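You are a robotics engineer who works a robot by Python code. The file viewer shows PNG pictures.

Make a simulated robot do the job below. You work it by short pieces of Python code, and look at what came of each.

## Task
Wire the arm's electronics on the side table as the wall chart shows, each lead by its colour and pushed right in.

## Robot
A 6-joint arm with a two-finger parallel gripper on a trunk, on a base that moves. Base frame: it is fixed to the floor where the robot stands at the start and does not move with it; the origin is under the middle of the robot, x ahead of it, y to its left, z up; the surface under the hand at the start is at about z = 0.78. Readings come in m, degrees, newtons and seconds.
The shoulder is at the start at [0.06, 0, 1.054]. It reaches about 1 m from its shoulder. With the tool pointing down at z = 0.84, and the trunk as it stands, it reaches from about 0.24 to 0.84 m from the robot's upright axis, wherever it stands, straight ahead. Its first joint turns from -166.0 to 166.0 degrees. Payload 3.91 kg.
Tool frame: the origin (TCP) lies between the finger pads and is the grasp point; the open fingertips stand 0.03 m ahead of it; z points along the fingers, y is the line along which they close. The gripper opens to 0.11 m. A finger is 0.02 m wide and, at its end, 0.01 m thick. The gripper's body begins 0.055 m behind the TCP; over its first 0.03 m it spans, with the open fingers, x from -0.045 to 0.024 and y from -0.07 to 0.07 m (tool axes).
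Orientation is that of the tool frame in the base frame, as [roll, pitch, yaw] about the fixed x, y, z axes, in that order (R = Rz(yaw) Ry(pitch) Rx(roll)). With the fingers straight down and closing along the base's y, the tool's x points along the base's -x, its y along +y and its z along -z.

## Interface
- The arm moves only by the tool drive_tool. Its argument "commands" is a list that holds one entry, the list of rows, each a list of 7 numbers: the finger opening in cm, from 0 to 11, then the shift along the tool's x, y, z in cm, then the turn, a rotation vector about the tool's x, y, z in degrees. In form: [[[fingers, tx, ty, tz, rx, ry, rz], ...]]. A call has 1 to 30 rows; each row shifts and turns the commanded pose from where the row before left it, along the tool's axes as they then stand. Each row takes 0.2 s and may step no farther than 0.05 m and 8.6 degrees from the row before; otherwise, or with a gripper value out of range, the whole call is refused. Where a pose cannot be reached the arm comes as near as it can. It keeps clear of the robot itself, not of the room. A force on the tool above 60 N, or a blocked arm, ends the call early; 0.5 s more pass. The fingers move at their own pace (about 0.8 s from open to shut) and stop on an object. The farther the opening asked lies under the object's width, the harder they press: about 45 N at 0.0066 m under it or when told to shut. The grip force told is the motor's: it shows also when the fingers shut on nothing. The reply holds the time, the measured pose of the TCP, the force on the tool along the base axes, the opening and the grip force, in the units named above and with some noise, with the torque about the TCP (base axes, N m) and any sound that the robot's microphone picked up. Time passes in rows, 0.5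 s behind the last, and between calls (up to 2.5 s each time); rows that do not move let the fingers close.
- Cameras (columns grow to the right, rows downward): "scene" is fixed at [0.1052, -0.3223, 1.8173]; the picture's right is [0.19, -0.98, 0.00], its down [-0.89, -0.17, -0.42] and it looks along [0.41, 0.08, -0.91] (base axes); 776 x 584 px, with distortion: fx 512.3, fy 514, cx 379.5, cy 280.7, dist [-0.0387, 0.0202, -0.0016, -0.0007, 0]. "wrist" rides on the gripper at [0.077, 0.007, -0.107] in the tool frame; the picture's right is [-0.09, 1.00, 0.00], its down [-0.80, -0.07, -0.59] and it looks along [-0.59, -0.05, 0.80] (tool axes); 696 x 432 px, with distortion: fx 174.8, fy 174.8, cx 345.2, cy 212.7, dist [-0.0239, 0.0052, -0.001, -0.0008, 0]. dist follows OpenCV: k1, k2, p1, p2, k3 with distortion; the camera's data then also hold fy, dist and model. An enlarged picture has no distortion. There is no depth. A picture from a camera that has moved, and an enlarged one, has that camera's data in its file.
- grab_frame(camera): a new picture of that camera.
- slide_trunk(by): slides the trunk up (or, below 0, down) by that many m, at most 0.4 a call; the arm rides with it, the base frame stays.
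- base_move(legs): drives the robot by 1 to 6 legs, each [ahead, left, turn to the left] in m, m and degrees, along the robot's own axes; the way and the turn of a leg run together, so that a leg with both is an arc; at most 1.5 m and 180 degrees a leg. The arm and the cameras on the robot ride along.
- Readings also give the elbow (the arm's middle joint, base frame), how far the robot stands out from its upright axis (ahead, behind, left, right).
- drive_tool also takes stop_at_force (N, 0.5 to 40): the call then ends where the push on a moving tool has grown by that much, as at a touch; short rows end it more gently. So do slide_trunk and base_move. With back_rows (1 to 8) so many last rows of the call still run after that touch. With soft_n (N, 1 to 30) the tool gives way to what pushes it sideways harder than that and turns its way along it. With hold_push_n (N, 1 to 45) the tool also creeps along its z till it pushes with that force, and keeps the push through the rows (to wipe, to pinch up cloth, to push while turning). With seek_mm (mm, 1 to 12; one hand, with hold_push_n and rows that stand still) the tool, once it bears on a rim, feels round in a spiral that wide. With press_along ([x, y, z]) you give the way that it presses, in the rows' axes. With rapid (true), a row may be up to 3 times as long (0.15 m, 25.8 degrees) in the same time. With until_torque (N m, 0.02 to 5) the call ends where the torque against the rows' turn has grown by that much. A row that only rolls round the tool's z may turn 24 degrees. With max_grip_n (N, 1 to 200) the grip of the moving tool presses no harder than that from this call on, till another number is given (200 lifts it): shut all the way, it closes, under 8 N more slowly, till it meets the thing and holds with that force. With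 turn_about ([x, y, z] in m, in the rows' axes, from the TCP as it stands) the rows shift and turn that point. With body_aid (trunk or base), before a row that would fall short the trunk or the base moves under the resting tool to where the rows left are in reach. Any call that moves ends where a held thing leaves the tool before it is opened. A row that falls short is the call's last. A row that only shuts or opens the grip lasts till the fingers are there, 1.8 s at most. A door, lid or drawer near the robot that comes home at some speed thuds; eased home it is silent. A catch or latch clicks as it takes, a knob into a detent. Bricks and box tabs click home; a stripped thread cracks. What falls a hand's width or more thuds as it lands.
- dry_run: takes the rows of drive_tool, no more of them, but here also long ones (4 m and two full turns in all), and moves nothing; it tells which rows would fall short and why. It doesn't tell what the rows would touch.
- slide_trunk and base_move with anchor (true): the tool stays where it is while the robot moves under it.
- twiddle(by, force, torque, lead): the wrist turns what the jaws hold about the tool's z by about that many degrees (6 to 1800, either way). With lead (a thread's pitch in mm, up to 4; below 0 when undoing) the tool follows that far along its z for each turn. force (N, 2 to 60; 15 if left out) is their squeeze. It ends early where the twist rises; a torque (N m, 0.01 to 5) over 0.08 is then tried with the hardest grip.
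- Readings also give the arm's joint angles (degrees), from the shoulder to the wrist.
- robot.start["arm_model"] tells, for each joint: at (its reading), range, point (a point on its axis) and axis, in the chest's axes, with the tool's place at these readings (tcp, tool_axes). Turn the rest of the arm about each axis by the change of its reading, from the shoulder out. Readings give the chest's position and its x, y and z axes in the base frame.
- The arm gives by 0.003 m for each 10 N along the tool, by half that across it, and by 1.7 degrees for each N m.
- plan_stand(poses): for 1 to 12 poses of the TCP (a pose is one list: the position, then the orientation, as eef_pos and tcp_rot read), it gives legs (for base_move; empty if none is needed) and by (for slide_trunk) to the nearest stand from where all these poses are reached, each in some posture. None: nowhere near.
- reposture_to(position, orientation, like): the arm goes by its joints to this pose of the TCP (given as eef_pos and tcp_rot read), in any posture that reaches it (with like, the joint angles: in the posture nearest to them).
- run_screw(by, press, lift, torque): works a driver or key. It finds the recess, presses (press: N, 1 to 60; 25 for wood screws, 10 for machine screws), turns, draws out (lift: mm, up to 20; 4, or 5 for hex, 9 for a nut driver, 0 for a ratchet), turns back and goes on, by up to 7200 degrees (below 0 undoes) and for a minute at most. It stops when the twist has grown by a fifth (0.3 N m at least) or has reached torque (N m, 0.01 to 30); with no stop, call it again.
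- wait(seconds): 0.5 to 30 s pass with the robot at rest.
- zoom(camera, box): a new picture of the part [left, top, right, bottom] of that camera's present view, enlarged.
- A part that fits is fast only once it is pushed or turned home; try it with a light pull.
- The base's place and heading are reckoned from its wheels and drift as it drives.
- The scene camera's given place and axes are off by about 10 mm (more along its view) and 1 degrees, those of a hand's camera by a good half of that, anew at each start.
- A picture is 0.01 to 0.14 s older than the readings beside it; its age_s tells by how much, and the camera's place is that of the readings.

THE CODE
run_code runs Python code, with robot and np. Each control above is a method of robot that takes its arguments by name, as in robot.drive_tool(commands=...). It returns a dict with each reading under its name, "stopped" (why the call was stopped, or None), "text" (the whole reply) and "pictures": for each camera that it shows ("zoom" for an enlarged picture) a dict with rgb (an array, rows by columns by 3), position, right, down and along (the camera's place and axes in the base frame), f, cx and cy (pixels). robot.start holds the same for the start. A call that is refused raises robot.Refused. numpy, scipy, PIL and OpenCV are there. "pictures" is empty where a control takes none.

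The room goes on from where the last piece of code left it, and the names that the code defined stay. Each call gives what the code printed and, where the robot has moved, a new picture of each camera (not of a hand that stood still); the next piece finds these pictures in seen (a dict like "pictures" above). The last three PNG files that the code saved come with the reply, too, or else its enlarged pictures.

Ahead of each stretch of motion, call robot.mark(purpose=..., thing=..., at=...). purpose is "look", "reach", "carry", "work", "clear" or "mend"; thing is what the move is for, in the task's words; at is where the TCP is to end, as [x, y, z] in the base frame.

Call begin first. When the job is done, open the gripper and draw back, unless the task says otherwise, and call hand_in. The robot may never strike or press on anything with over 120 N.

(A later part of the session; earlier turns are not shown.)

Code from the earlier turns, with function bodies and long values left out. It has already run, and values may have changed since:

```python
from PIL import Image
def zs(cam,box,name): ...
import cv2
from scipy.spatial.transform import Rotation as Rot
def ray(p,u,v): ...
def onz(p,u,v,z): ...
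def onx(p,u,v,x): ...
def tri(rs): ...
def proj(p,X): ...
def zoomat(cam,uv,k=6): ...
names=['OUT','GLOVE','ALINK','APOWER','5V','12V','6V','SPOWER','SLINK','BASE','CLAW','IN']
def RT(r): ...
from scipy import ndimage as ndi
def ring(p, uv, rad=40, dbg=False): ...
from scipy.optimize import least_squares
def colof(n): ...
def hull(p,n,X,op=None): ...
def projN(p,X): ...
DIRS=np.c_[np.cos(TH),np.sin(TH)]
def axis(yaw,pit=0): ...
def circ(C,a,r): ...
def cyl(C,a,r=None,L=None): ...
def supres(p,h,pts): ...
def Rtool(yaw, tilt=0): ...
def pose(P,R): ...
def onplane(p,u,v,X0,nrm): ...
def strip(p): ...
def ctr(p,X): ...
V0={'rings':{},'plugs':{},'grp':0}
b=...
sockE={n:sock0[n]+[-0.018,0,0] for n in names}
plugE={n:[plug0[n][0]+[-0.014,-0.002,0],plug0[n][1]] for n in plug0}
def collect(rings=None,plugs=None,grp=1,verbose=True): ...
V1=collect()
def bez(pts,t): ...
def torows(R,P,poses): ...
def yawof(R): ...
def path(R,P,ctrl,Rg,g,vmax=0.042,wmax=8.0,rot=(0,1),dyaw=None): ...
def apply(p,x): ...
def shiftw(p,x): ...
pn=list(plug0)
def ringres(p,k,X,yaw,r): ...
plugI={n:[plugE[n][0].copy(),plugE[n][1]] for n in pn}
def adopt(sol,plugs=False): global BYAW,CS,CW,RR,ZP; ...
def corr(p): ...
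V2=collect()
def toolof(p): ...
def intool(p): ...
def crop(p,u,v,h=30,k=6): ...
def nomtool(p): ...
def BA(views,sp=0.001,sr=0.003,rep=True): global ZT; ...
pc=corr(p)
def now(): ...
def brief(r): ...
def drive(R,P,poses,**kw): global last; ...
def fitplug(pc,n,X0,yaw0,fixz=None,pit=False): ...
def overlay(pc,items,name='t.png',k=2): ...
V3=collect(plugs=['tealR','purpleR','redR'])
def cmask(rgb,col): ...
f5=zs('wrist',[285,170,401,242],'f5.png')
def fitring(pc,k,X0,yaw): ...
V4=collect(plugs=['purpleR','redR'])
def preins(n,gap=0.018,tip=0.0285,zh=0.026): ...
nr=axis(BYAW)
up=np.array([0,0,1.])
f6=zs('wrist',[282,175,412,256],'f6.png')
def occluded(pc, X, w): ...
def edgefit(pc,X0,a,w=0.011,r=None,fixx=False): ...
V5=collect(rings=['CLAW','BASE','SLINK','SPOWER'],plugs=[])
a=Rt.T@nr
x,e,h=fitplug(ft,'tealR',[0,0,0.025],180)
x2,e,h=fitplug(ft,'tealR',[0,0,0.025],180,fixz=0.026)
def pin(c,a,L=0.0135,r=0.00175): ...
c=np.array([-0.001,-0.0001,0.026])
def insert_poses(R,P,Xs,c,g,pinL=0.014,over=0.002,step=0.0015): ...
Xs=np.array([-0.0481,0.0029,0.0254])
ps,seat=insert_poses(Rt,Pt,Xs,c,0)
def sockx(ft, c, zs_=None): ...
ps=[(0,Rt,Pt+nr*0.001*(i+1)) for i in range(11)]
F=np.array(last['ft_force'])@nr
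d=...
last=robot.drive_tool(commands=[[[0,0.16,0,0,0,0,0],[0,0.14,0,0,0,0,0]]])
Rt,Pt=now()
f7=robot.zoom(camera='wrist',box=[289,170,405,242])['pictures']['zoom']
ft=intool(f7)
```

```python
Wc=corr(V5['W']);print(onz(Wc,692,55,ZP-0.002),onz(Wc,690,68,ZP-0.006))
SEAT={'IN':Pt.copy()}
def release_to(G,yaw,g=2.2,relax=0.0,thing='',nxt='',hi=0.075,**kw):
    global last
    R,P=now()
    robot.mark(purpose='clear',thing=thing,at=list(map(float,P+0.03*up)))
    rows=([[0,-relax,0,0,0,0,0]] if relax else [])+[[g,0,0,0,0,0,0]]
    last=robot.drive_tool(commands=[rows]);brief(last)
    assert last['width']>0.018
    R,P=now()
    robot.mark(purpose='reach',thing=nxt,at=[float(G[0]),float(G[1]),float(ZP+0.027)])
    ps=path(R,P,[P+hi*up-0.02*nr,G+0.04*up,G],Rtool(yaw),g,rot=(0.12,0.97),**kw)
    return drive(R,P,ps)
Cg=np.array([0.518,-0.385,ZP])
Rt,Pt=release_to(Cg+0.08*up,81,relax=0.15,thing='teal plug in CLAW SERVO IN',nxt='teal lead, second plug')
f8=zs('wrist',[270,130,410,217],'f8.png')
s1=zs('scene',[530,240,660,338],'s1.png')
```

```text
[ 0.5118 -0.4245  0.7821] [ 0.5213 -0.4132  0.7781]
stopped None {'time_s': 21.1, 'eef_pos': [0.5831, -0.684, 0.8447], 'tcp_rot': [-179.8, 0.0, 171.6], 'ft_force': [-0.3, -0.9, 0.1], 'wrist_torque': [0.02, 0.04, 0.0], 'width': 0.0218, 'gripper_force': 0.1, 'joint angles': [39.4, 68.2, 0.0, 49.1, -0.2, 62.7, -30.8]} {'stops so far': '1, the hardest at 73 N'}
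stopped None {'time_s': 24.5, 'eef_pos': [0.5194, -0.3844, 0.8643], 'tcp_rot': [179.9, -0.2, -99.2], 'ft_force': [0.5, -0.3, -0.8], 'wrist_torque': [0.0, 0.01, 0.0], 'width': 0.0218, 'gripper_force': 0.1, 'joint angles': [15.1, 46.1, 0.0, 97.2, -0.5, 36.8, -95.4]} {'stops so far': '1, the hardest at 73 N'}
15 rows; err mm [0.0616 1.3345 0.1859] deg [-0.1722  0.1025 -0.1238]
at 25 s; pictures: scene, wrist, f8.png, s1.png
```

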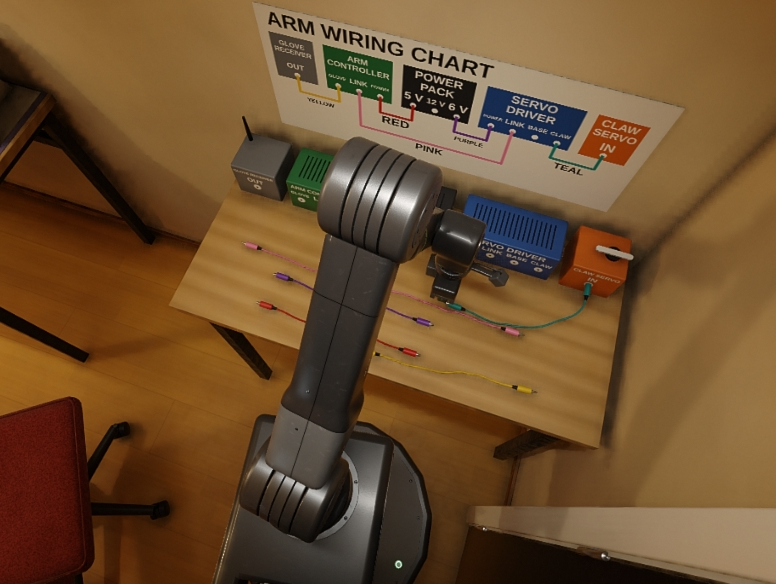

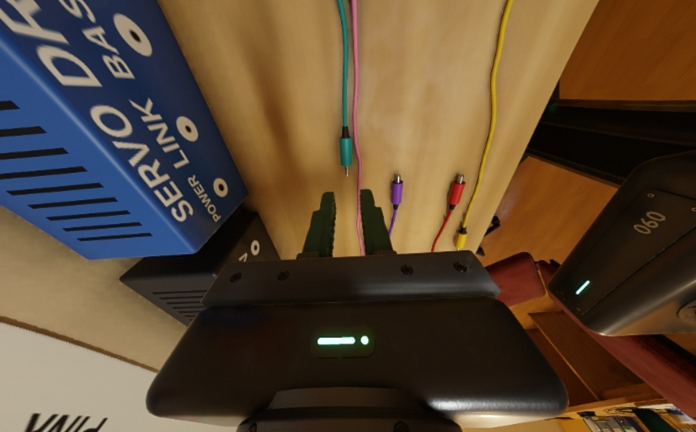

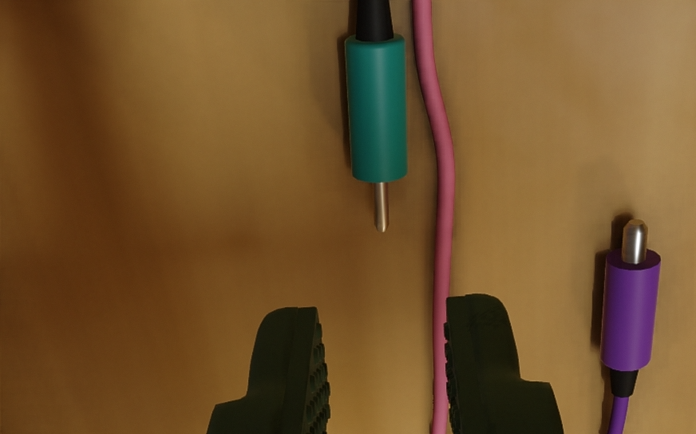

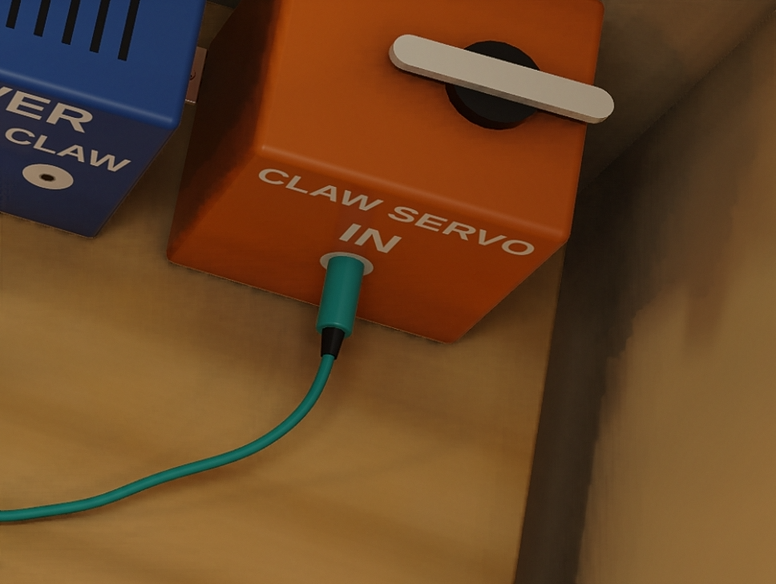

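```python
def blank(): Image.fromarray(np.zeros((4,4,3),np.uint8)).save('t.png')
V6=collect(plugs=['purpleR','redR']);print()
VIEWS=[V0,V1,V2,V3,V4,V5,V6]
adopt(BA(VIEWS,rep=True))
def localize(V):
    # shift that brings the reported pose onto the socket map
    def f(d):
        res=[d[:3]/0.0015,d[3:]/0.002]
        for n,(p,k) in V['rings'].items(): res.append(ringres(shiftw(corr(p),d),k,sockE[n],BYAW,RR))
        return np.concatenate(res)
    s=least_squares(f,np.zeros(6),x_scale=[.001]*6,loss='soft_l1');d=s.x
    R,P=toolof(V['W'])
    return Rot.from_rotvec(d[3:]).as_matrix()@R,P+d[:3],d
for V in VIEWS: print(localize(V)[1:])
ft=intool(f5);x,e,h=fitplug(ft,'tealR',[0,0,0.025],180);print('in hand',x,e)
ft=intool(f6);print('IN',edgefit(ft,np.array([-0.048,0.003,0.025]),np.array([-1.,0,-0.006]))[0])
Rl,Pl,d=localize(V6)
pc=shiftw(corr(f8),d)
x,e,h=fitplug(pc,'tealL',onz(pc,377,110,ZP),80,fixz=ZP);print(x,e)
a=axis(x[3]);b=axis(x[3]+90)
for uv in [(422,10),(424,50),(433,95),(445,145),(447,190)]:
    Q=onz(pc,*uv,ZP-0.0042)-x[:3];print(Q@a,Q@b)
print('cable dia',np.linalg.norm(onz(pc,438,170,ZP-0.004)-onz(pc,455,170,ZP-0.004)))
blank()
```

```text
6V 15.3; SPOWER 20.4; SLINK 24.9; BASE 32.2; 
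 purpleR [  0.4648  -0.3491 -97.4645   0.006    0.0276] 1.94
 redR [  0.3941  -0.3321 -97.5951   0.0061   0.0287] 0.73
OUT 0.12 APOWER 0.19 5V 0.13 12V 0.11 6V 0.17 SPOWER 0.23 SLINK 0.11 BASE 0.18 CLAW 0.09 IN 0.37 pinkL 0.65 tealL 2.03 purpleL 1.82 redL 0.97 tealR 2.77 purpleR 2.36 redR 1.59 pinkR 1.78 
  dv [-1.4539  1.4193 -0.1372] [0.0658 0.0291 0.0871]
OUT 0.17 GLOVE 0.1 ALINK 0.1 APOWER 0.18 12V 0.08 6V 0.13 SPOWER 0.19 SLINK 0.15 BASE 0.2 CLAW 0.14 IN 0.33 pinkL 0.54 tealL 1.1 purpleL 0.64 redL 0.64 tealR 1.55 purpleR 0.9 redR 1.09 pinkR 0.94 
  dv [-0.2858  1.2948  1.3268] [ 0.043   0.0706 -0.0143]
12V 0.22 6V 0.35 SPOWER 0.25 SLINK 0.22 tealR 2.84 purpleR 2.02 redR 1.39 
  dv [ 0.4133 -0.0886  0.4874] [0.0327 0.1725 0.0166]
6V 0.75 SPOWER 0.2 tealR 2.74 purpleR 3.68 redR 1.79 
  dv [-0.0927  0.8835 -0.8873] [-0.0348  0.0583 -0.0155]
6V 0.67 SPOWER 0.14 purpleR 2.55 redR 2.02 
  dv [ 0.4803  0.0185 -0.3149] [0.0763 0.12   0.013 ]
CLAW 0.37 BASE 0.17 SLINK 0.27 SPOWER 0.38 
  dv [-0.5943 -1.0802 -0.4434] [-0.0256  0.0318 -0.0071]
6V 0.29 SPOWER 0.24 SLINK 0.37 BASE 0.27 purpleR 3.28 redR 2.03 
  dv [ 0.2958 -1.1735 -0.0674] [-0.0631  0.2094  0.0136]
sd cw [0.0002 0.0011 0.0015 0.0014 0.0015 0.0015] zp 0.0019408393518318473 finger [0.0302 0.0097 0.0008]
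CW [-0.0009 -0.0045 -0.0043  0.0108 -0.0063 -0.0067] CS [ 0.0002  0.0052 -0.0081 -0.0191  0.0039  0.0083] zp 0.7853126944349503 yaw -8.298714050774091 rr 0.009111535435654012
Traceback (most recent call last):
  File "code28", line 15, in <module>
    for V in VIEWS: print(localize(V)[1:])
                          ~~~~~~~~^^^
  File "code28", line 13, in localize
    R,P=toolof(V['W'])
               ~^^^^^
KeyError: 'W'
at 25 s; pictures: 159_zoom.png, 160_zoom.png, 161_zoom.png
```

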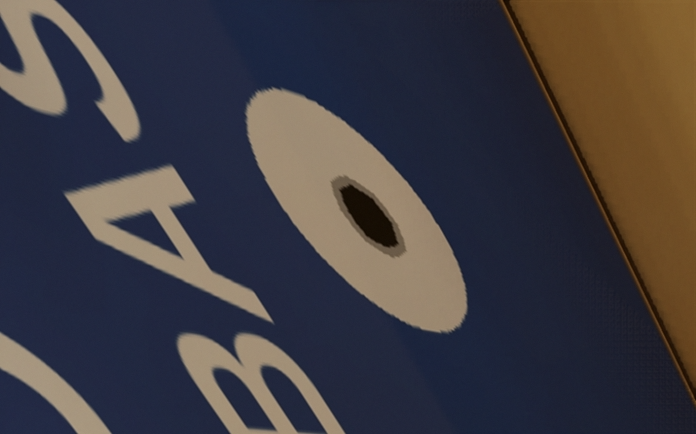

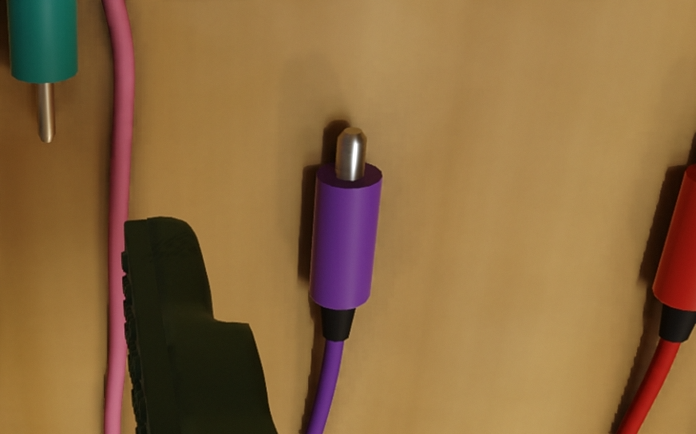

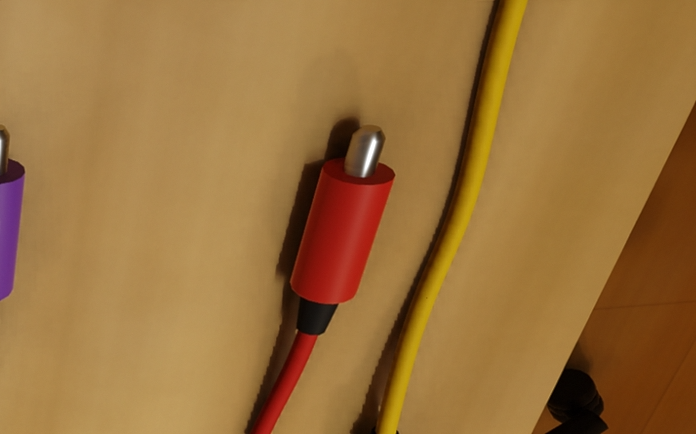

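```python
for V in VIEWS[1:]: print(localize(V)[1:])
print('socket z',sockE['IN'],sockE['CLAW'])
ft=intool(f5);x,e,h=fitplug(ft,'tealR',[0,0,0.025],180);print('in hand',x,e)
ft=intool(f6);print('IN',edgefit(ft,np.array([-0.048,0.003,0.025]),np.array([-1.,0,-0.006]))[0])
Rl,Pl,d=localize(V6)
pc=shiftw(corr(f8),d)
x,e,h=fitplug(pc,'tealL',onz(pc,377,110,ZP),80,fixz=ZP);print(x,e)
a=axis(x[3]);b=axis(x[3]+90)
for uv in [(422,10),(424,50),(433,95),(445,145),(447,190)]:
    Q=onz(pc,*uv,ZP-0.0042)-x[:3];print(Q@a,Q@b)
print('cable dia',np.linalg.norm(onz(pc,438,170,ZP-0.004)-onz(pc,455,170,ZP-0.004)))
nr=axis(BYAW);lf=axis(BYAW+90)
for n in pn: plugE[n]=[plugI[n][0].copy(),plugI[n][1]]
```

```text
(array([ 0.5205, -0.0478,  1.1027]), array([-0.0007,  0.0014,  0.001 ,  0.0005,  0.0001, -0.0003]))
(array([ 0.542 , -0.3661,  0.8752]), array([-0.    , -0.0001,  0.0003,  0.0005,  0.0006,  0.0006]))
(array([ 0.5324, -0.3736,  0.8096]), array([-0.0002,  0.0009, -0.0009, -0.0003,  0.0007, -0.0001]))
(array([ 0.5324, -0.3719,  0.8103]), array([ 0.0004,  0.0001, -0.0005,  0.0008,  0.001 , -0.0002]))
(array([ 0.5522, -0.6843,  0.8421]), array([-0.0006, -0.0011, -0.0005, -0.0004,  0.0001, -0.0001]))
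(array([ 0.518 , -0.3848,  0.8638]), array([-0.0001, -0.0011, -0.0004, -0.0014,  0.0011,  0.0002]))
socket z [ 0.599  -0.6882  0.8185] [ 0.6148 -0.5789  0.8185]
in hand [ -0.0007  -0.0001   0.0257 180.0022] 2.0851748478885566
IN [-0.0458  0.0031  0.0231]
[ 0.512  -0.4143  0.7853 78.0113] 1.2307365209054837
-0.018124834903756167 0.00964079852997736
-0.010430897452229495 0.010025329009088204
-0.0012419451657717858 0.01192647329524931
0.009640025752304224 0.01461712110202352
0.020014197085475888 0.015191620866706198
cable dia 0.00382341727755555
at 25 s; pictures: none, as the robot has not moved
```

```python
ZTAB=0.8096
C=x[:3].copy();yw=x[3];Rg=Rtool(yw)
B=np.r_[(C-0.0025*a)[:2],ZTAB]
G1=B-0.0005*b+0.0056*up
ps=path(Rl,Pl,[G1+0.035*up,G1+0.025*up,G1],Rg,1.88,vmax=0.02)
ps+=[(1.88,Rg,B-0.005*b+0.0054*up),(1.88,Rg,B-0.011*b+0.0054*up),(1.88,Rg,B-0.015*b+0.0048*up),(1.88,Rg,B-0.0155*b+0.0022*up)]
robot.mark(purpose='reach',thing='teal lead, second plug',at=list(map(float,ps[-1][2])))
Rt,Pt=drive(Rl,Pl,ps)
V=collect(plugs=[],verbose=False);Rl,Pl,d=localize(V);print(list(V['rings']),Pl,'tip height',Pl[2]-ZTAB)
f4=robot.zoom(camera='wrist',box=[285,168,405,243])['pictures']['zoom'];ft=intool(f4)
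x,e,h=fitplug(ft,'tealL',[0,0,0.025],180,fixz=Pl[2]-ZP);print(x,e)
overlay(ft,[(cyl(x[:3],axis(x[3])),(255,0,0))],'t.png',k=1)
```

```text
stopped None {'time_s': 27.1, 'eef_pos': [0.5274, -0.4202, 0.8118], 'tcp_rot': [179.7, 0.2, -101.8], 'ft_force': [0.9, -0.3, -0.3], 'wrist_torque': [-0.02, 0.0, -0.03], 'width': 0.0189, 'gripper_force': 0.2, 'joint angles': [19.1, 54.1, 0.0, 92.7, 0.4, 33.3, -97.6]} {'stops so far': '1, the hardest at 73 N'}
10 rows; err mm [ 0.9636  1.2553 -0.0315] deg [0.2292 0.08   0.244 ]
['SPOWER', 'SLINK', 'BASE'] [ 0.5272 -0.42    0.8113] tip height 0.0017088462384412528
[ -0.0005   0.0023   0.026  184.6907] 1.9380136836407817
at 27 s; pictures: scene, wrist, t.png
```

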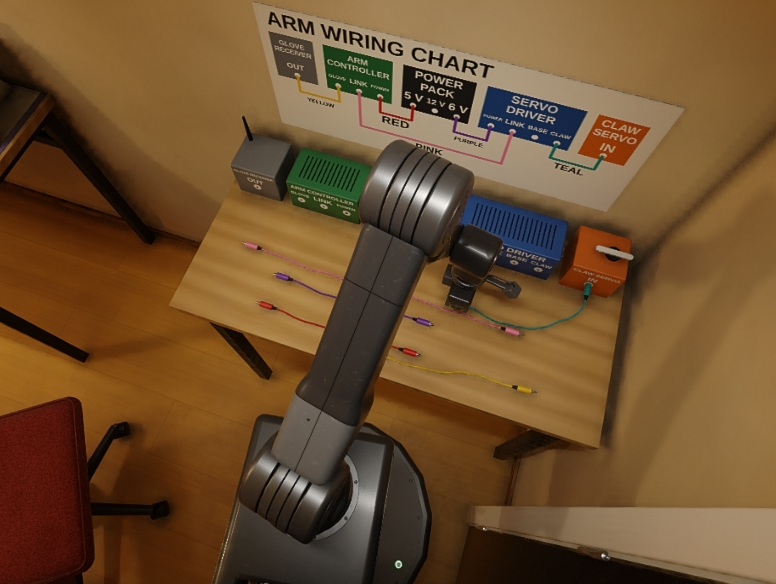

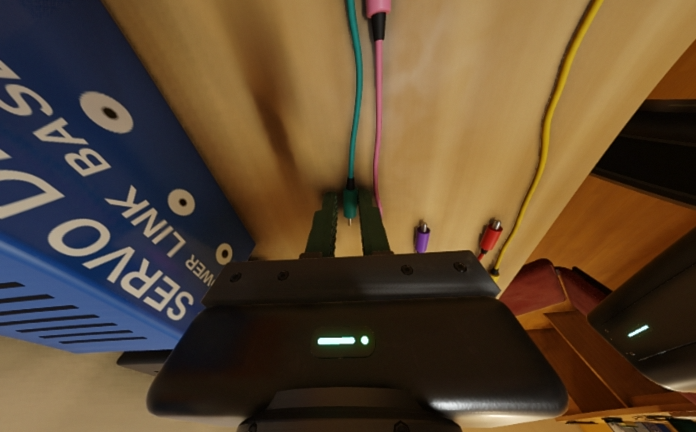

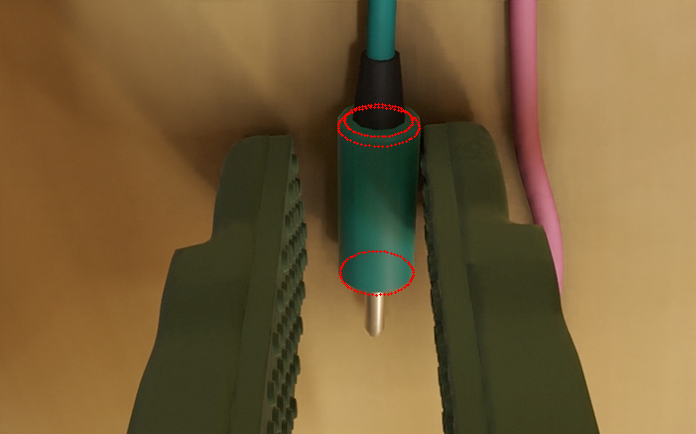

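```python
last=robot.drive_tool(commands=[[[0,0,0,0,0,0,0]]],max_grip_n=7);brief(last)
V=collect(plugs=[],verbose=False);Rl,Pl,d=localize(V);print(list(V['rings']),Pl,'tip height',Pl[2]-ZTAB)
f4=robot.zoom(camera='wrist',box=[285,168,405,243])['pictures']['zoom'];ft=intool(f4)
x,e,h=fitplug(ft,'tealL',[0,0,0.025],180,fixz=Pl[2]-ZP);print(x,e);c=x[:3].copy()
overlay(ft,[(cyl(x[:3],axis(x[3])),(255,0,0))],'t.png',k=1)
```

```text
stopped None {'time_s': 28.4, 'eef_pos': [0.5271, -0.4207, 0.8123], 'tcp_rot': [-179.9, 0.4, -101.8], 'ft_force': [1.3, -0.2, 1.5], 'wrist_torque': [-0.02, -0.03, 0.03], 'width': 0.0115, 'gripper_force': 15.4, 'joint angles': [19.3, 54.0, 0.0, 92.7, 0.8, 33.2, -98.1]} {'mean force': [0.02, -0.41, 0.26], 'stops so far': '1, the hardest at 73 N'}
['SPOWER', 'SLINK', 'BASE'] [ 0.5269 -0.4201  0.8116] tip height 0.002019369476233379
[  0.0007   0.0001   0.0263 180.1025] 1.9200312566031354
at 28 s; pictures: scene, wrist, t.png
```

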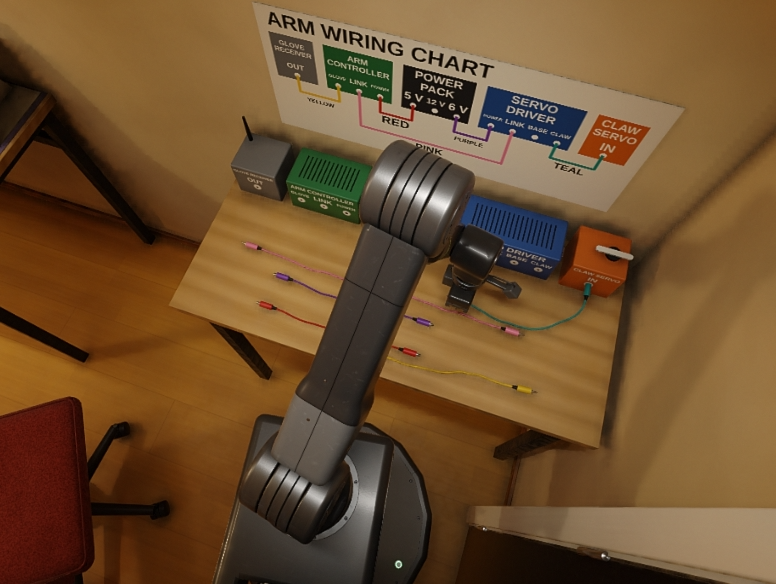

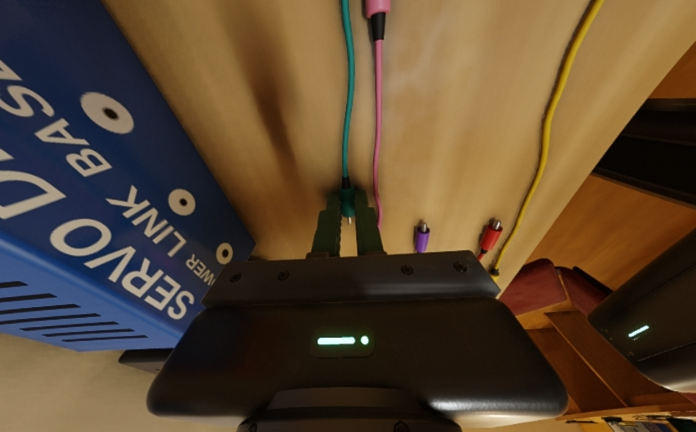

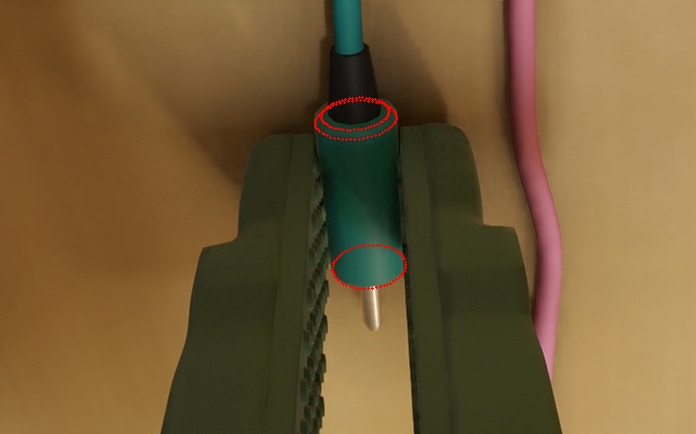

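```python
def prepos(n,c,pinL=0.014,gap=0.014):
    return sockE[n]-Rtool(BYAW)@(c+[-0.014-pinL-gap,0,0])
def trackplug(ft,n,c):
    # re-measure the held plug from its well-lit rear shoulders and sides
    h=hull(ft,n,c)
    sel=DIRS[:,1]<0.05
    s=least_squares(lambda x:supres(ft,h,cyl(np.r_[x,c[2]],axis(180)))[sel],c[:2],x_scale=[.001,.001],loss='soft_l1')
    return np.r_[s.x,c[2]]
def measure_socket(n,pl,c,pinL=0.014,pr=0.00175):
    global Rl,Pl,Xs,ft
    near=[m for m in names if m!=n and m not in SEAT and np.linalg.norm(sockE[m]-sockE[n])<0.3]
    V=collect(rings=near,plugs=[],verbose=False);Rl,Pl,d=localize(V);print(list(V['rings']),'d',d[:3]*1000,np.degrees(d[3:]))
    ft=intool(robot.zoom(camera='wrist',box=[282,175,412,256])['pictures']['zoom'])
    X0=Rl.T@(sockE[n]-Pl);a=Rl.T@nr
    Xs,pts,e=edgefit(ft,X0,a,fixx=True);Xf,_,e2=edgefit(ft,X0,a)
    print('pred',X0,'meas',Xs,round(e,3),'free',Xf,round(e2,3),'plug',c,'now',trackplug(ft,pl,c))
    overlay(ft,[(cyl(c,axis(180))[::2],(255,0,0)),(pin(c,axis(180),pinL,pr),(0,255,0)),(circ(Xs,a,RR),(0,255,255)),(circ(Xs,a,pr)[::3],(0,255,0))],'t.png')
    im=Image.open('t.png');im.crop((400,0,1000,868)).save('t.png')
print(trackplug(ft,'tealL',c))
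G=prepos('CLAW',c)
ps=path(Rl,Pl,[Pl+0.10*up-0.02*lf,G+0.10*up-0.025*lf-0.005*nr,G],Rtool(BYAW),0,vmax=0.035,rot=(0.08,0.9))
robot.mark(purpose='carry',thing='teal lead to SERVO DRIVER CLAW',at=list(map(float,prepos('CLAW',c,0,0))))
Rt,Pt=drive(Rl,Pl,ps,max_grip_n=45)
measure_socket('CLAW','tealL',c)
```

```text
[0.0003 0.0001 0.0263]
stopped None {'time_s': 31.8, 'eef_pos': [0.5742, -0.5724, 0.8451], 'tcp_rot': [-179.9, 0.0, 171.7], 'ft_force': [-0.4, -0.5, 0.6], 'wrist_torque': [0.02, 0.0, -0.04], 'width': 0.0111, 'gripper_force': 40.2, 'joint angles': [31.6, 59.5, 0.0, 69.2, -0.3, 51.1, -22.9]} {'stops so far': '1, the hardest at 73 N'}
15 rows; err mm [0.3399 1.3278 0.0114] deg [-0.2652  0.0099 -0.0544]
['6V', 'SPOWER', 'SLINK', 'BASE'] d [-0.5931 -1.8462 -0.0286] [0.1391 0.0124 0.0981]
pred [-0.0415  0.0006  0.0263] meas [-0.0415  0.0002  0.0263] 0.036 free [-0.042   0.0001  0.0269] 0.029 plug [0.0007 0.0001 0.0263] now [0.0008 0.0001 0.0263]
at 32 s; pictures: scene, wrist, t.png
```

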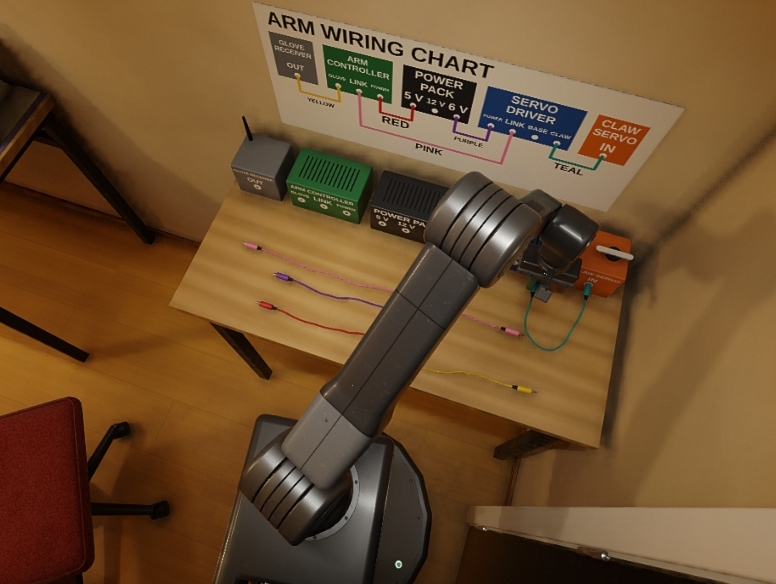

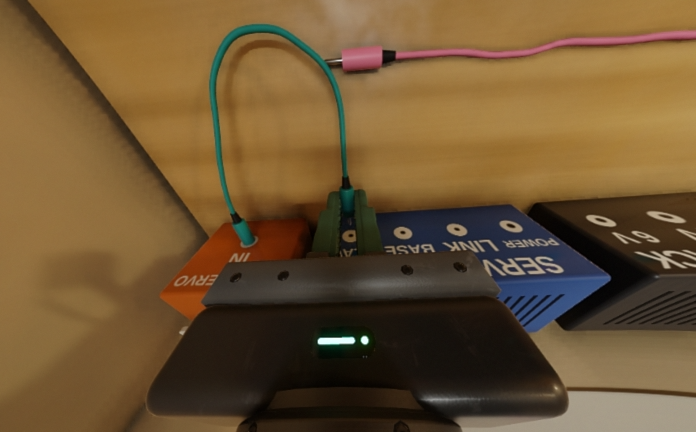

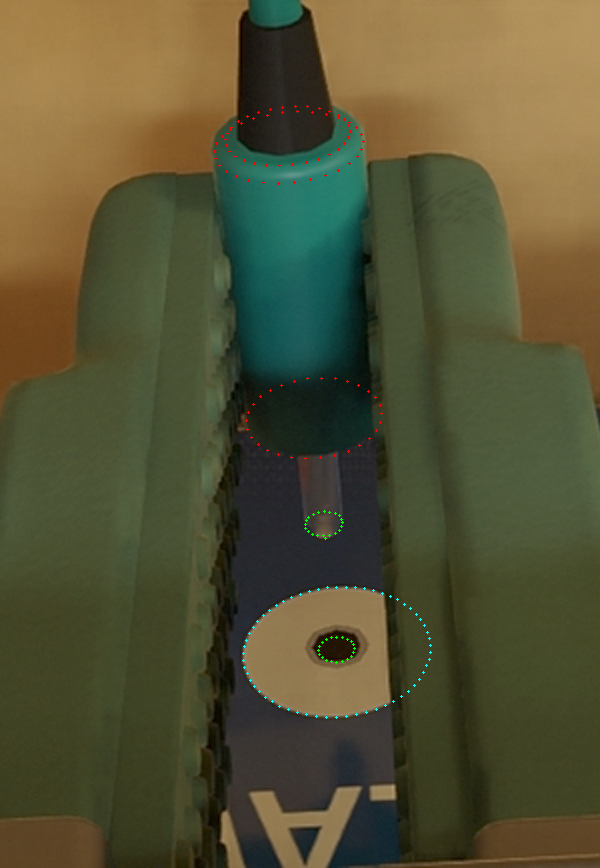

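```python
def look_seat(c,save=True):
    ft=intool(robot.zoom(camera='wrist',box=[289,170,405,242])['pictures']['zoom'])
    fx=sockx(ft,c);print('face x',round(fx[0],4),round(float(fx[1]),2),'plug front',round(c[0]-0.014,4))
    overlay(ft,[(cyl(c,axis(180))[::2],(255,0,0))],'t.png');Image.open('t.png').crop((400,50,1000,800)).save('t.png')
    return (c[0]-0.014)-fx[0]
def push(thing,c,pinL=0.014,over=0.0055):
    global Rt,Pt,seat
    ps,seat=insert_poses(Rl,Pl,Xs,c,0,pinL=pinL,over=over)
    robot.mark(purpose='work',thing=thing,at=list(map(float,seat)))
    Rt,Pt=drive(Rl,Pl,ps,stop_at_force=24)
    print('to seat mm',Rt.T@(seat-Pt)*1000,'F tool',Rt.T@np.array(last['ft_force']))
    return look_seat(c)
gap=push('push teal plug into SERVO DRIVER CLAW',c)
```

```text
stopped None {'time_s': 35.6, 'eef_pos': [0.6019, -0.5768, 0.8466], 'tcp_rot': [179.9, -0.6, 171.8], 'ft_force': [-14.0, 5.5, 4.8], 'wrist_torque': [0.14, 0.19, 0.09], 'width': 0.0111, 'gripper_force': 40.7, 'joint angles': [30.6, 62.2, 0.0, 62.7, -0.2, 55.6, -22.1]} {'heard': 'snap', 'stops so far': '1, the hardest at 73 N'}
18 rows; err mm [-4.238   2.7841  2.0034] deg [0.1005 0.5679 0.071 ]
to seat mm [ 0.887  -2.1427  2.0118] F tool [14.6905  3.4413 -4.6514]
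face x -0.0128 0.62 plug front -0.0133
at 36 s; pictures: scene, wrist, t.png
```

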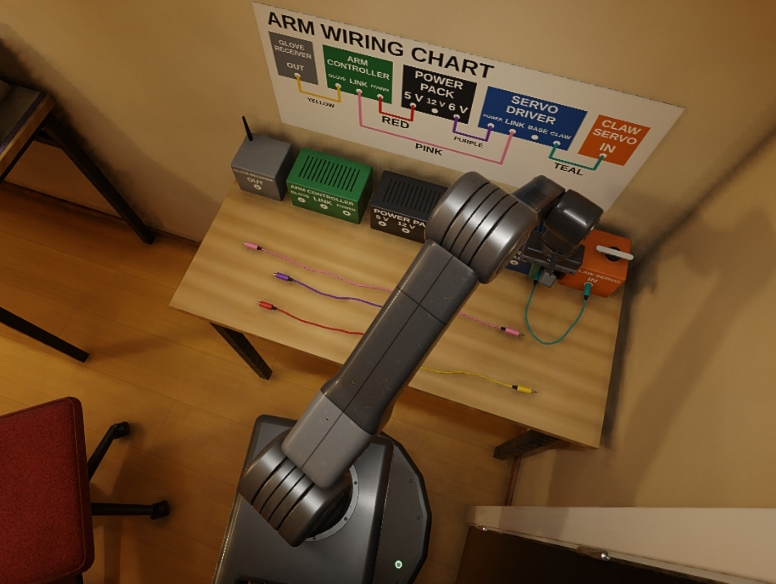

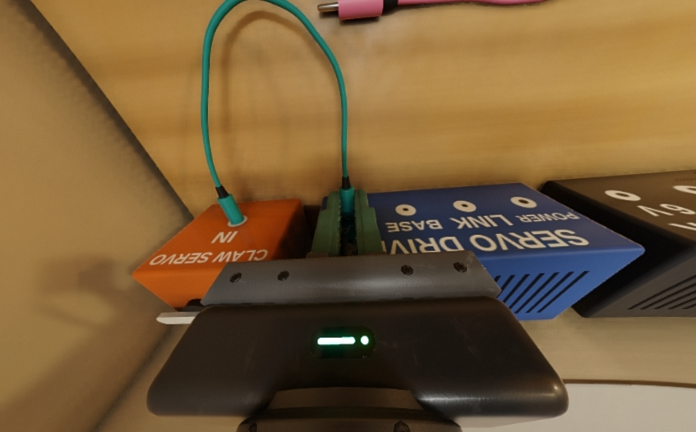

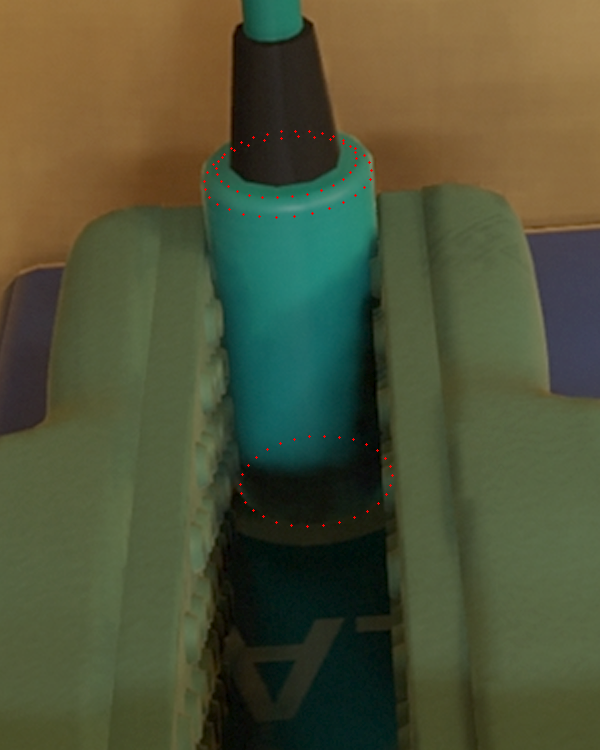

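```python
def pull(thing,c,k=0.033):
    global last
    R,P=now();F=R.T@np.array(last['ft_force'])
    robot.mark(purpose='work',thing='light pull on '+thing,at=list(map(float,P)))
    d=(F[0]+4.5)*k
    last=robot.drive_tool(commands=[[[0,d*0.5,F[1]*0.008,F[2]*0.008,0,0,0],[0,d*0.3,0,0,0,0,0],[0,d*0.2,0,0,0,0,0]]])
    F=R.T@np.array(last['ft_force']);print('pull',round(d,2),F,last.get('heard'),last['stopped'])
    if F[0]>-1.8:
        d=(F[0]+3.5)*0.03
        last=robot.drive_tool(commands=[[[0,d,0,0,0,0,0]]])
        F=R.T@np.array(last['ft_force']);print('pull',round(d,2),F,last.get('heard'),last['stopped'])
    g=look_seat(c)
    return -F[0],g
def grasp_pose(C,yaw,h=0.002): return np.r_[(C-0.003*axis(yaw))[:2],ZTAB+h]
def release_grasp(n,thing,nxt,relax,g=2.6,hi=0.085,dyaw=None,**kw):
    global last
    C,yaw=plugE[n];G=grasp_pose(C,yaw)
    R,P=now()
    robot.mark(purpose='clear',thing=thing,at=list(map(float,P+0.03*up)))
    last=robot.drive_tool(commands=[[[0,-relax,0,0,0,0,0],[g,0,0,0,0,0,0]]]);brief(last)
    assert last['width']>0.018
    R,P,d=localize(collect(rings=[m for m in names if m not in SEAT],plugs=[],verbose=False))
    robot.mark(purpose='reach',thing=nxt,at=list(map(float,G)))
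    Rg=Rtool(yaw)
    ps=path(R,P,[P+hi*up-0.02*nr,G+0.12*up,G+0.013*up],Rg,g,rot=(0.12,0.9),dyaw=dyaw,**kw)
    ps+=[(g,Rg,G+0.005*up),(g,Rg,G)]
    return drive(R,P,ps)
def inhand(n,k=1):
    global Rl,Pl,ft
    V=collect(rings=[m for m in names if m not in SEAT],plugs=[],verbose=False);Rl,Pl,d=localize(V);print(list(V['rings']),Pl,'d',d[:3]*1000,'tip height',round(Pl[2]-ZTAB,4))
    ft=intool(robot.zoom(camera='wrist',box=[285,168,405,243])['pictures']['zoom'])
    x,e,h=fitplug(ft,n,[0,0,0.025],180,fixz=Pl[2]-ZP);print('plug',x,round(e,2),'free',fitplug(ft,n,[0,0,0.025],180)[:2])
    overlay(ft,[(cyl(x[:3],axis(x[3]))[::2],(255,255,255))],'t.png',k=k)
    return x
Fp,g=pull('teal plug in SERVO DRIVER CLAW',c)
if Fp>1.5 and g<0.0008:
    SEAT['CLAW']=Pt.copy()
    print(plugE['purpleR'])
    Rt,Pt=release_grasp('purpleR','teal plug in SERVO DRIVER CLAW','purple lead, right plug',Fp*0.028)
    x=inhand('purpleR')
```

```text
pull 0.63 [ 2.4167  2.6832 -0.7749] None None
pull 0.18 [-5.4865  2.6114  0.3456] None None
face x -0.013 0.67 plug front -0.0133
[array([ 0.464 , -0.3519,  0.7853]), np.float64(-98.20270987187224)]
stopped None {'time_s': 37.7, 'eef_pos': [0.5998, -0.5779, 0.8463], 'tcp_rot': [-179.9, 0.0, 171.6], 'ft_force': [0.2, -0.8, -0.5], 'wrist_torque': [-0.01, 0.0, 0.02], 'width': 0.0258, 'gripper_force': 0.0, 'joint angles': [30.8, 61.7, 0.0, 63.7, -0.2, 54.4, -22.1]} {'stops so far': '1, the hardest at 73 N'}
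stopped None {'time_s': 41.4, 'eef_pos': [0.4663, -0.346, 0.8119], 'tcp_rot': [-179.9, -0.4, 81.7], 'ft_force': [0.8, 0.6, -0.5], 'wrist_torque': [0.0, -0.03, 0.01], 'width': 0.0258, 'gripper_force': 0.1, 'joint angles': [12.0, 49.7, 0.0, 107.6, 0.7, 22.7, 85.8]} {'stops so far': '1, the hardest at 73 N'}
17 rows; err mm [2.0012 1.9531 0.9949] deg [ 0.2714  0.1716 -0.1603]
['6V', 'SPOWER', 'SLINK'] [ 0.4659 -0.3461  0.8125] d [-0.5431  0.9395 -0.1031] tip height 0.0029
plug [ -0.0057  -0.0008   0.0272 180.3106] 1.64 free (array([ -0.0058,  -0.0008,   0.0272, 180.3102]), np.float64(1.6409336924688804))
at 41 s; pictures: scene, wrist, t.png
```

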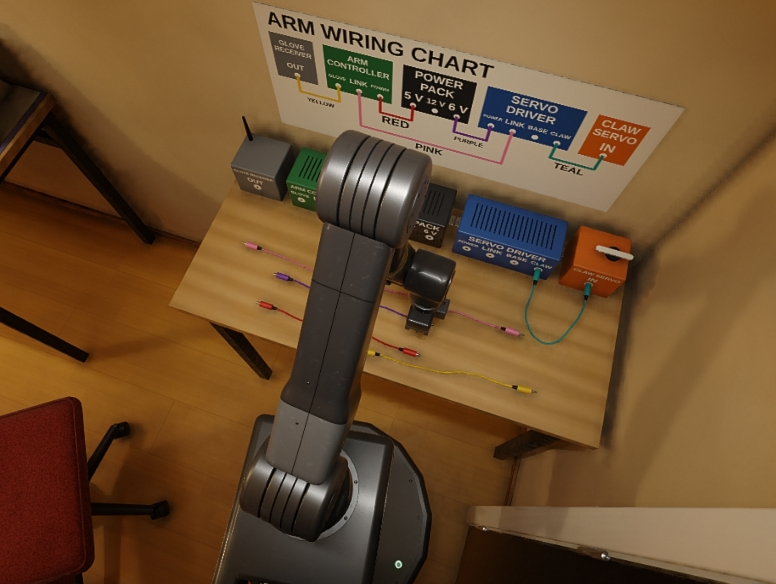

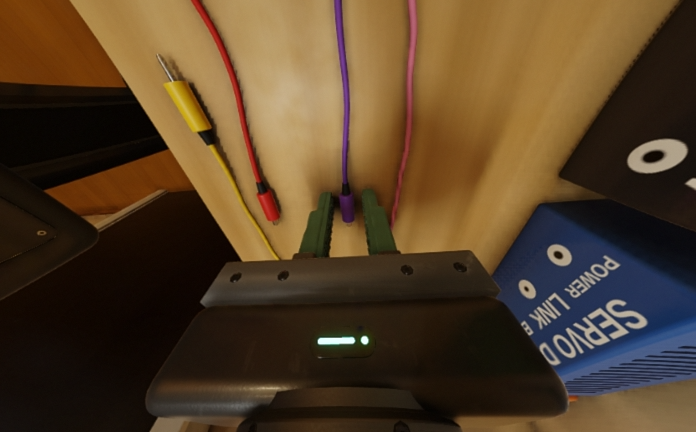

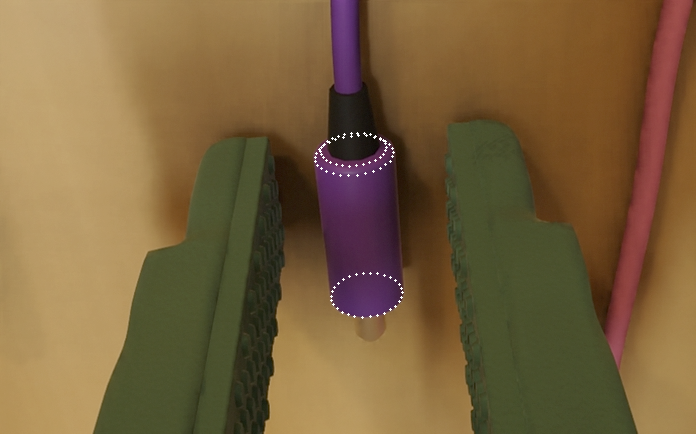

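```python
def close_on(n,x,xt=-0.0025,zt=0.026):
    global last
    sh=[(x[0]-xt)*100,x[1]*100,(x[2]-zt)*100]
    sh=[float(s) if abs(s)>0.07 else 0. for s in sh]
    rows=([[0]+sh+[0,0,0]] if any(sh) else [])+[[0,0,0,0,0,0,0]]
    last=robot.drive_tool(commands=[rows],max_grip_n=7);brief(last)
    if last['width']>0.0128:
        last=robot.drive_tool(commands=[[[0,0,0,0,0,0,0]]]);brief(last)
    return inhand(n)
x=close_on('purpleR',x);c=x[:3].copy()
def uv_(P): return np.array([(P-sockE['CLAW'])@lf,(P-sockE['CLAW'])@nr,P[2]-ZTAB])
def W_(u,v,h): return np.r_[(sockE['CLAW']+u*lf+v*nr)[:2],ZTAB+h]
print({n:uv_(sockE[n])[:2] for n in names});print({n:uv_(plugE[n][0])[:2] for n in pn})
assert 0.0105<last['width']<0.0128 and abs(x[3]-180)<2
G=prepos('SPOWER',c,0.0095,0.016)
ps=path(Rl,Pl,[Pl+0.07*up,W_(0.10,-0.21,0.04),W_(0.02,-0.21,0.04),W_(0.155,-0.10,0.04),G],Rtool(BYAW),0,vmax=0.03,rot=(0.12,0.92))
for p in ps: print(uv_(p[2]),round(yawof(p[1])))
robot.mark(purpose='carry',thing='purple lead to SERVO DRIVER POWER',at=list(map(float,prepos('SPOWER',c,0,0))))
Rt,Pt=drive(Rl,Pl,ps,max_grip_n=45)
measure_socket('SPOWER','purpleR',c,0.0095,0.00275)
```

```text
stopped None {'time_s': 42.8, 'eef_pos': [0.4649, -0.3494, 0.8111], 'tcp_rot': [179.9, -0.2, 81.8], 'ft_force': [0.0, 0.1, 2.4], 'wrist_torque': [-0.05, 0.03, -0.01], 'width': 0.0117, 'gripper_force': 8.1, 'joint angles': [12.3, 49.9, 0.0, 107.9, 0.2, 22.1, 85.9]} {'stops so far': '1, the hardest at 73 N'}
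['6V', 'SPOWER', 'SLINK'] [ 0.4645 -0.3487  0.8113] d [-0.0633  0.2595 -0.4585] tip height 0.0017
plug [ -0.0024  -0.0001   0.026  180.2489] 1.88 free (array([ -0.0026,  -0.0001,   0.0263, 180.2311]), np.float64(1.852740323716485))
{'OUT': array([ 0.6623, -0.0009]), 'GLOVE': array([ 0.5519, -0.0008]), 'ALINK': array([ 0.4966, -0.0007]), 'APOWER': array([ 0.4415, -0.0007]), '5V': array([ 0.3562, -0.0005]), '12V': array([ 0.301 , -0.0004]), '6V': array([ 0.246 , -0.0005]), 'SPOWER': array([ 0.1606, -0.0002]), 'SLINK': array([ 0.1073, -0.0002]), 'BASE': array([ 0.0532, -0.0001]), 'CLAW': array([0., 0.]), 'IN': array([-0.1104,  0.0001])}
{'pinkL': array([ 0.6243, -0.1324]), 'tealL': array([ 0.5168, -0.1157]), 'purpleL': array([ 0.5279, -0.1807]), 'redL': array([ 0.5356, -0.2548]), 'tealR': array([ 0.1918, -0.1121]), 'purpleR': array([ 0.2029, -0.182 ]), 'redR': array([ 0.2106, -0.2541]), 'yellowL': array([ 0.2912, -0.2817]), 'pinkR': array([ 0.0184, -0.1422]), 'yellowR': array([-0.0331, -0.2544])}
[ 0.2052 -0.1822  0.0115] -98
[ 0.1958 -0.1845  0.0289] -98
[ 0.1721 -0.189   0.0411] -92
[ 0.1511 -0.1914  0.0447] -85
[ 0.133  -0.1917  0.0454] -77
[ 0.1168 -0.189   0.0449] -70
[ 0.104  -0.1806  0.0433] -62
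[ 0.1005 -0.1662  0.0417] -55
[ 0.1041 -0.1516  0.0405] -47
[ 0.1105 -0.1376  0.0397] -40
[ 0.1183 -0.1235  0.0391] -32
[ 0.1274 -0.1087  0.0384] -25
[ 0.1379 -0.092   0.0377] -17
[ 0.1505 -0.0702  0.0367] -10
[ 0.1586 -0.0517  0.0355] -8
[ 0.1606 -0.0421  0.0348] -8
stopped None {'time_s': 46.5, 'eef_pos': [0.5962, -0.4139, 0.8443], 'tcp_rot': [179.8, 0.0, 171.7], 'ft_force': [0.1, -0.1, -0.3], 'wrist_torque': [0.01, 0.02, 0.02], 'width': 0.0106, 'gripper_force': 41.6, 'joint angles': [16.2, 54.4, 0.0, 81.7, 0.2, 43.7, -7.9]} {'stops so far': '1, the hardest at 73 N'}
16 rows; err mm [-0.1428  1.0058 -0.4856] deg [ 0.0801 -0.1547 -0.0607]
['APOWER', '5V', '12V', '6V', 'BASE'] d [-0.1224 -1.8745 -0.1425] [0.0855 0.0088 0.1042]
pred [-0.042   0.0007  0.0255] meas [-0.042   0.0005  0.0255] 0.041 free [-0.0426  0.0004  0.0261] 0.031 plug [-0.0024 -0.0001  0.026 ] now [-0.0025  0.0001  0.026 ]
at 47 s; pictures: scene, wrist, t.png
```

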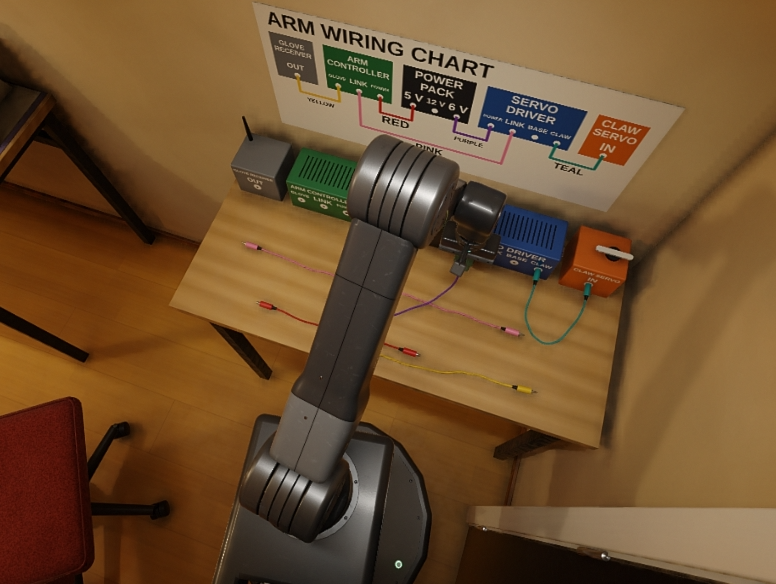

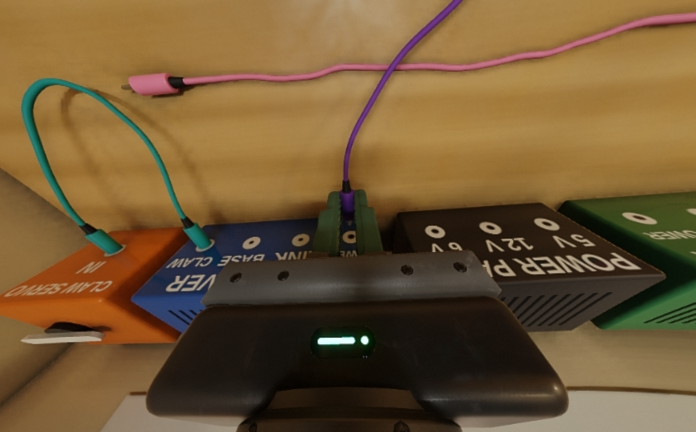

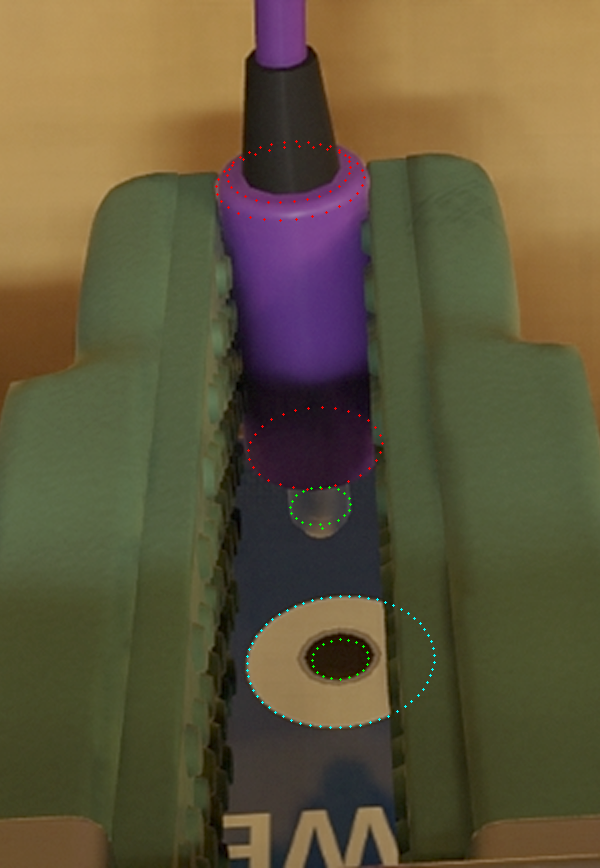

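```python
gap=push('push purple plug into SERVO DRIVER POWER',c,0.0098)
```

```text
stopped None {'time_s': 50.0, 'eef_pos': [0.6236, -0.4172, 0.8455], 'tcp_rot': [-179.6, -0.6, 171.5], 'ft_force': [-15.8, 0.3, 3.3], 'wrist_torque': [0.02, 0.29, 0.02], 'width': 0.0106, 'gripper_force': 41.1, 'joint angles': [15.5, 56.7, 0.0, 76.2, -0.5, 47.6, -6.7]} {'heard': 'snap', 'stops so far': '1, the hardest at 73 N'}
16 rows; err mm [-4.5427  2.4593  0.9677] deg [-0.1813  0.6209 -0.1232]
to seat mm [ 0.636  -1.7747  0.9826] F tool [15.7065 -2.0325 -3.1295]
face x -0.0164 0.67 plug front -0.0164
at 50 s; pictures: scene, wrist, t.png
```

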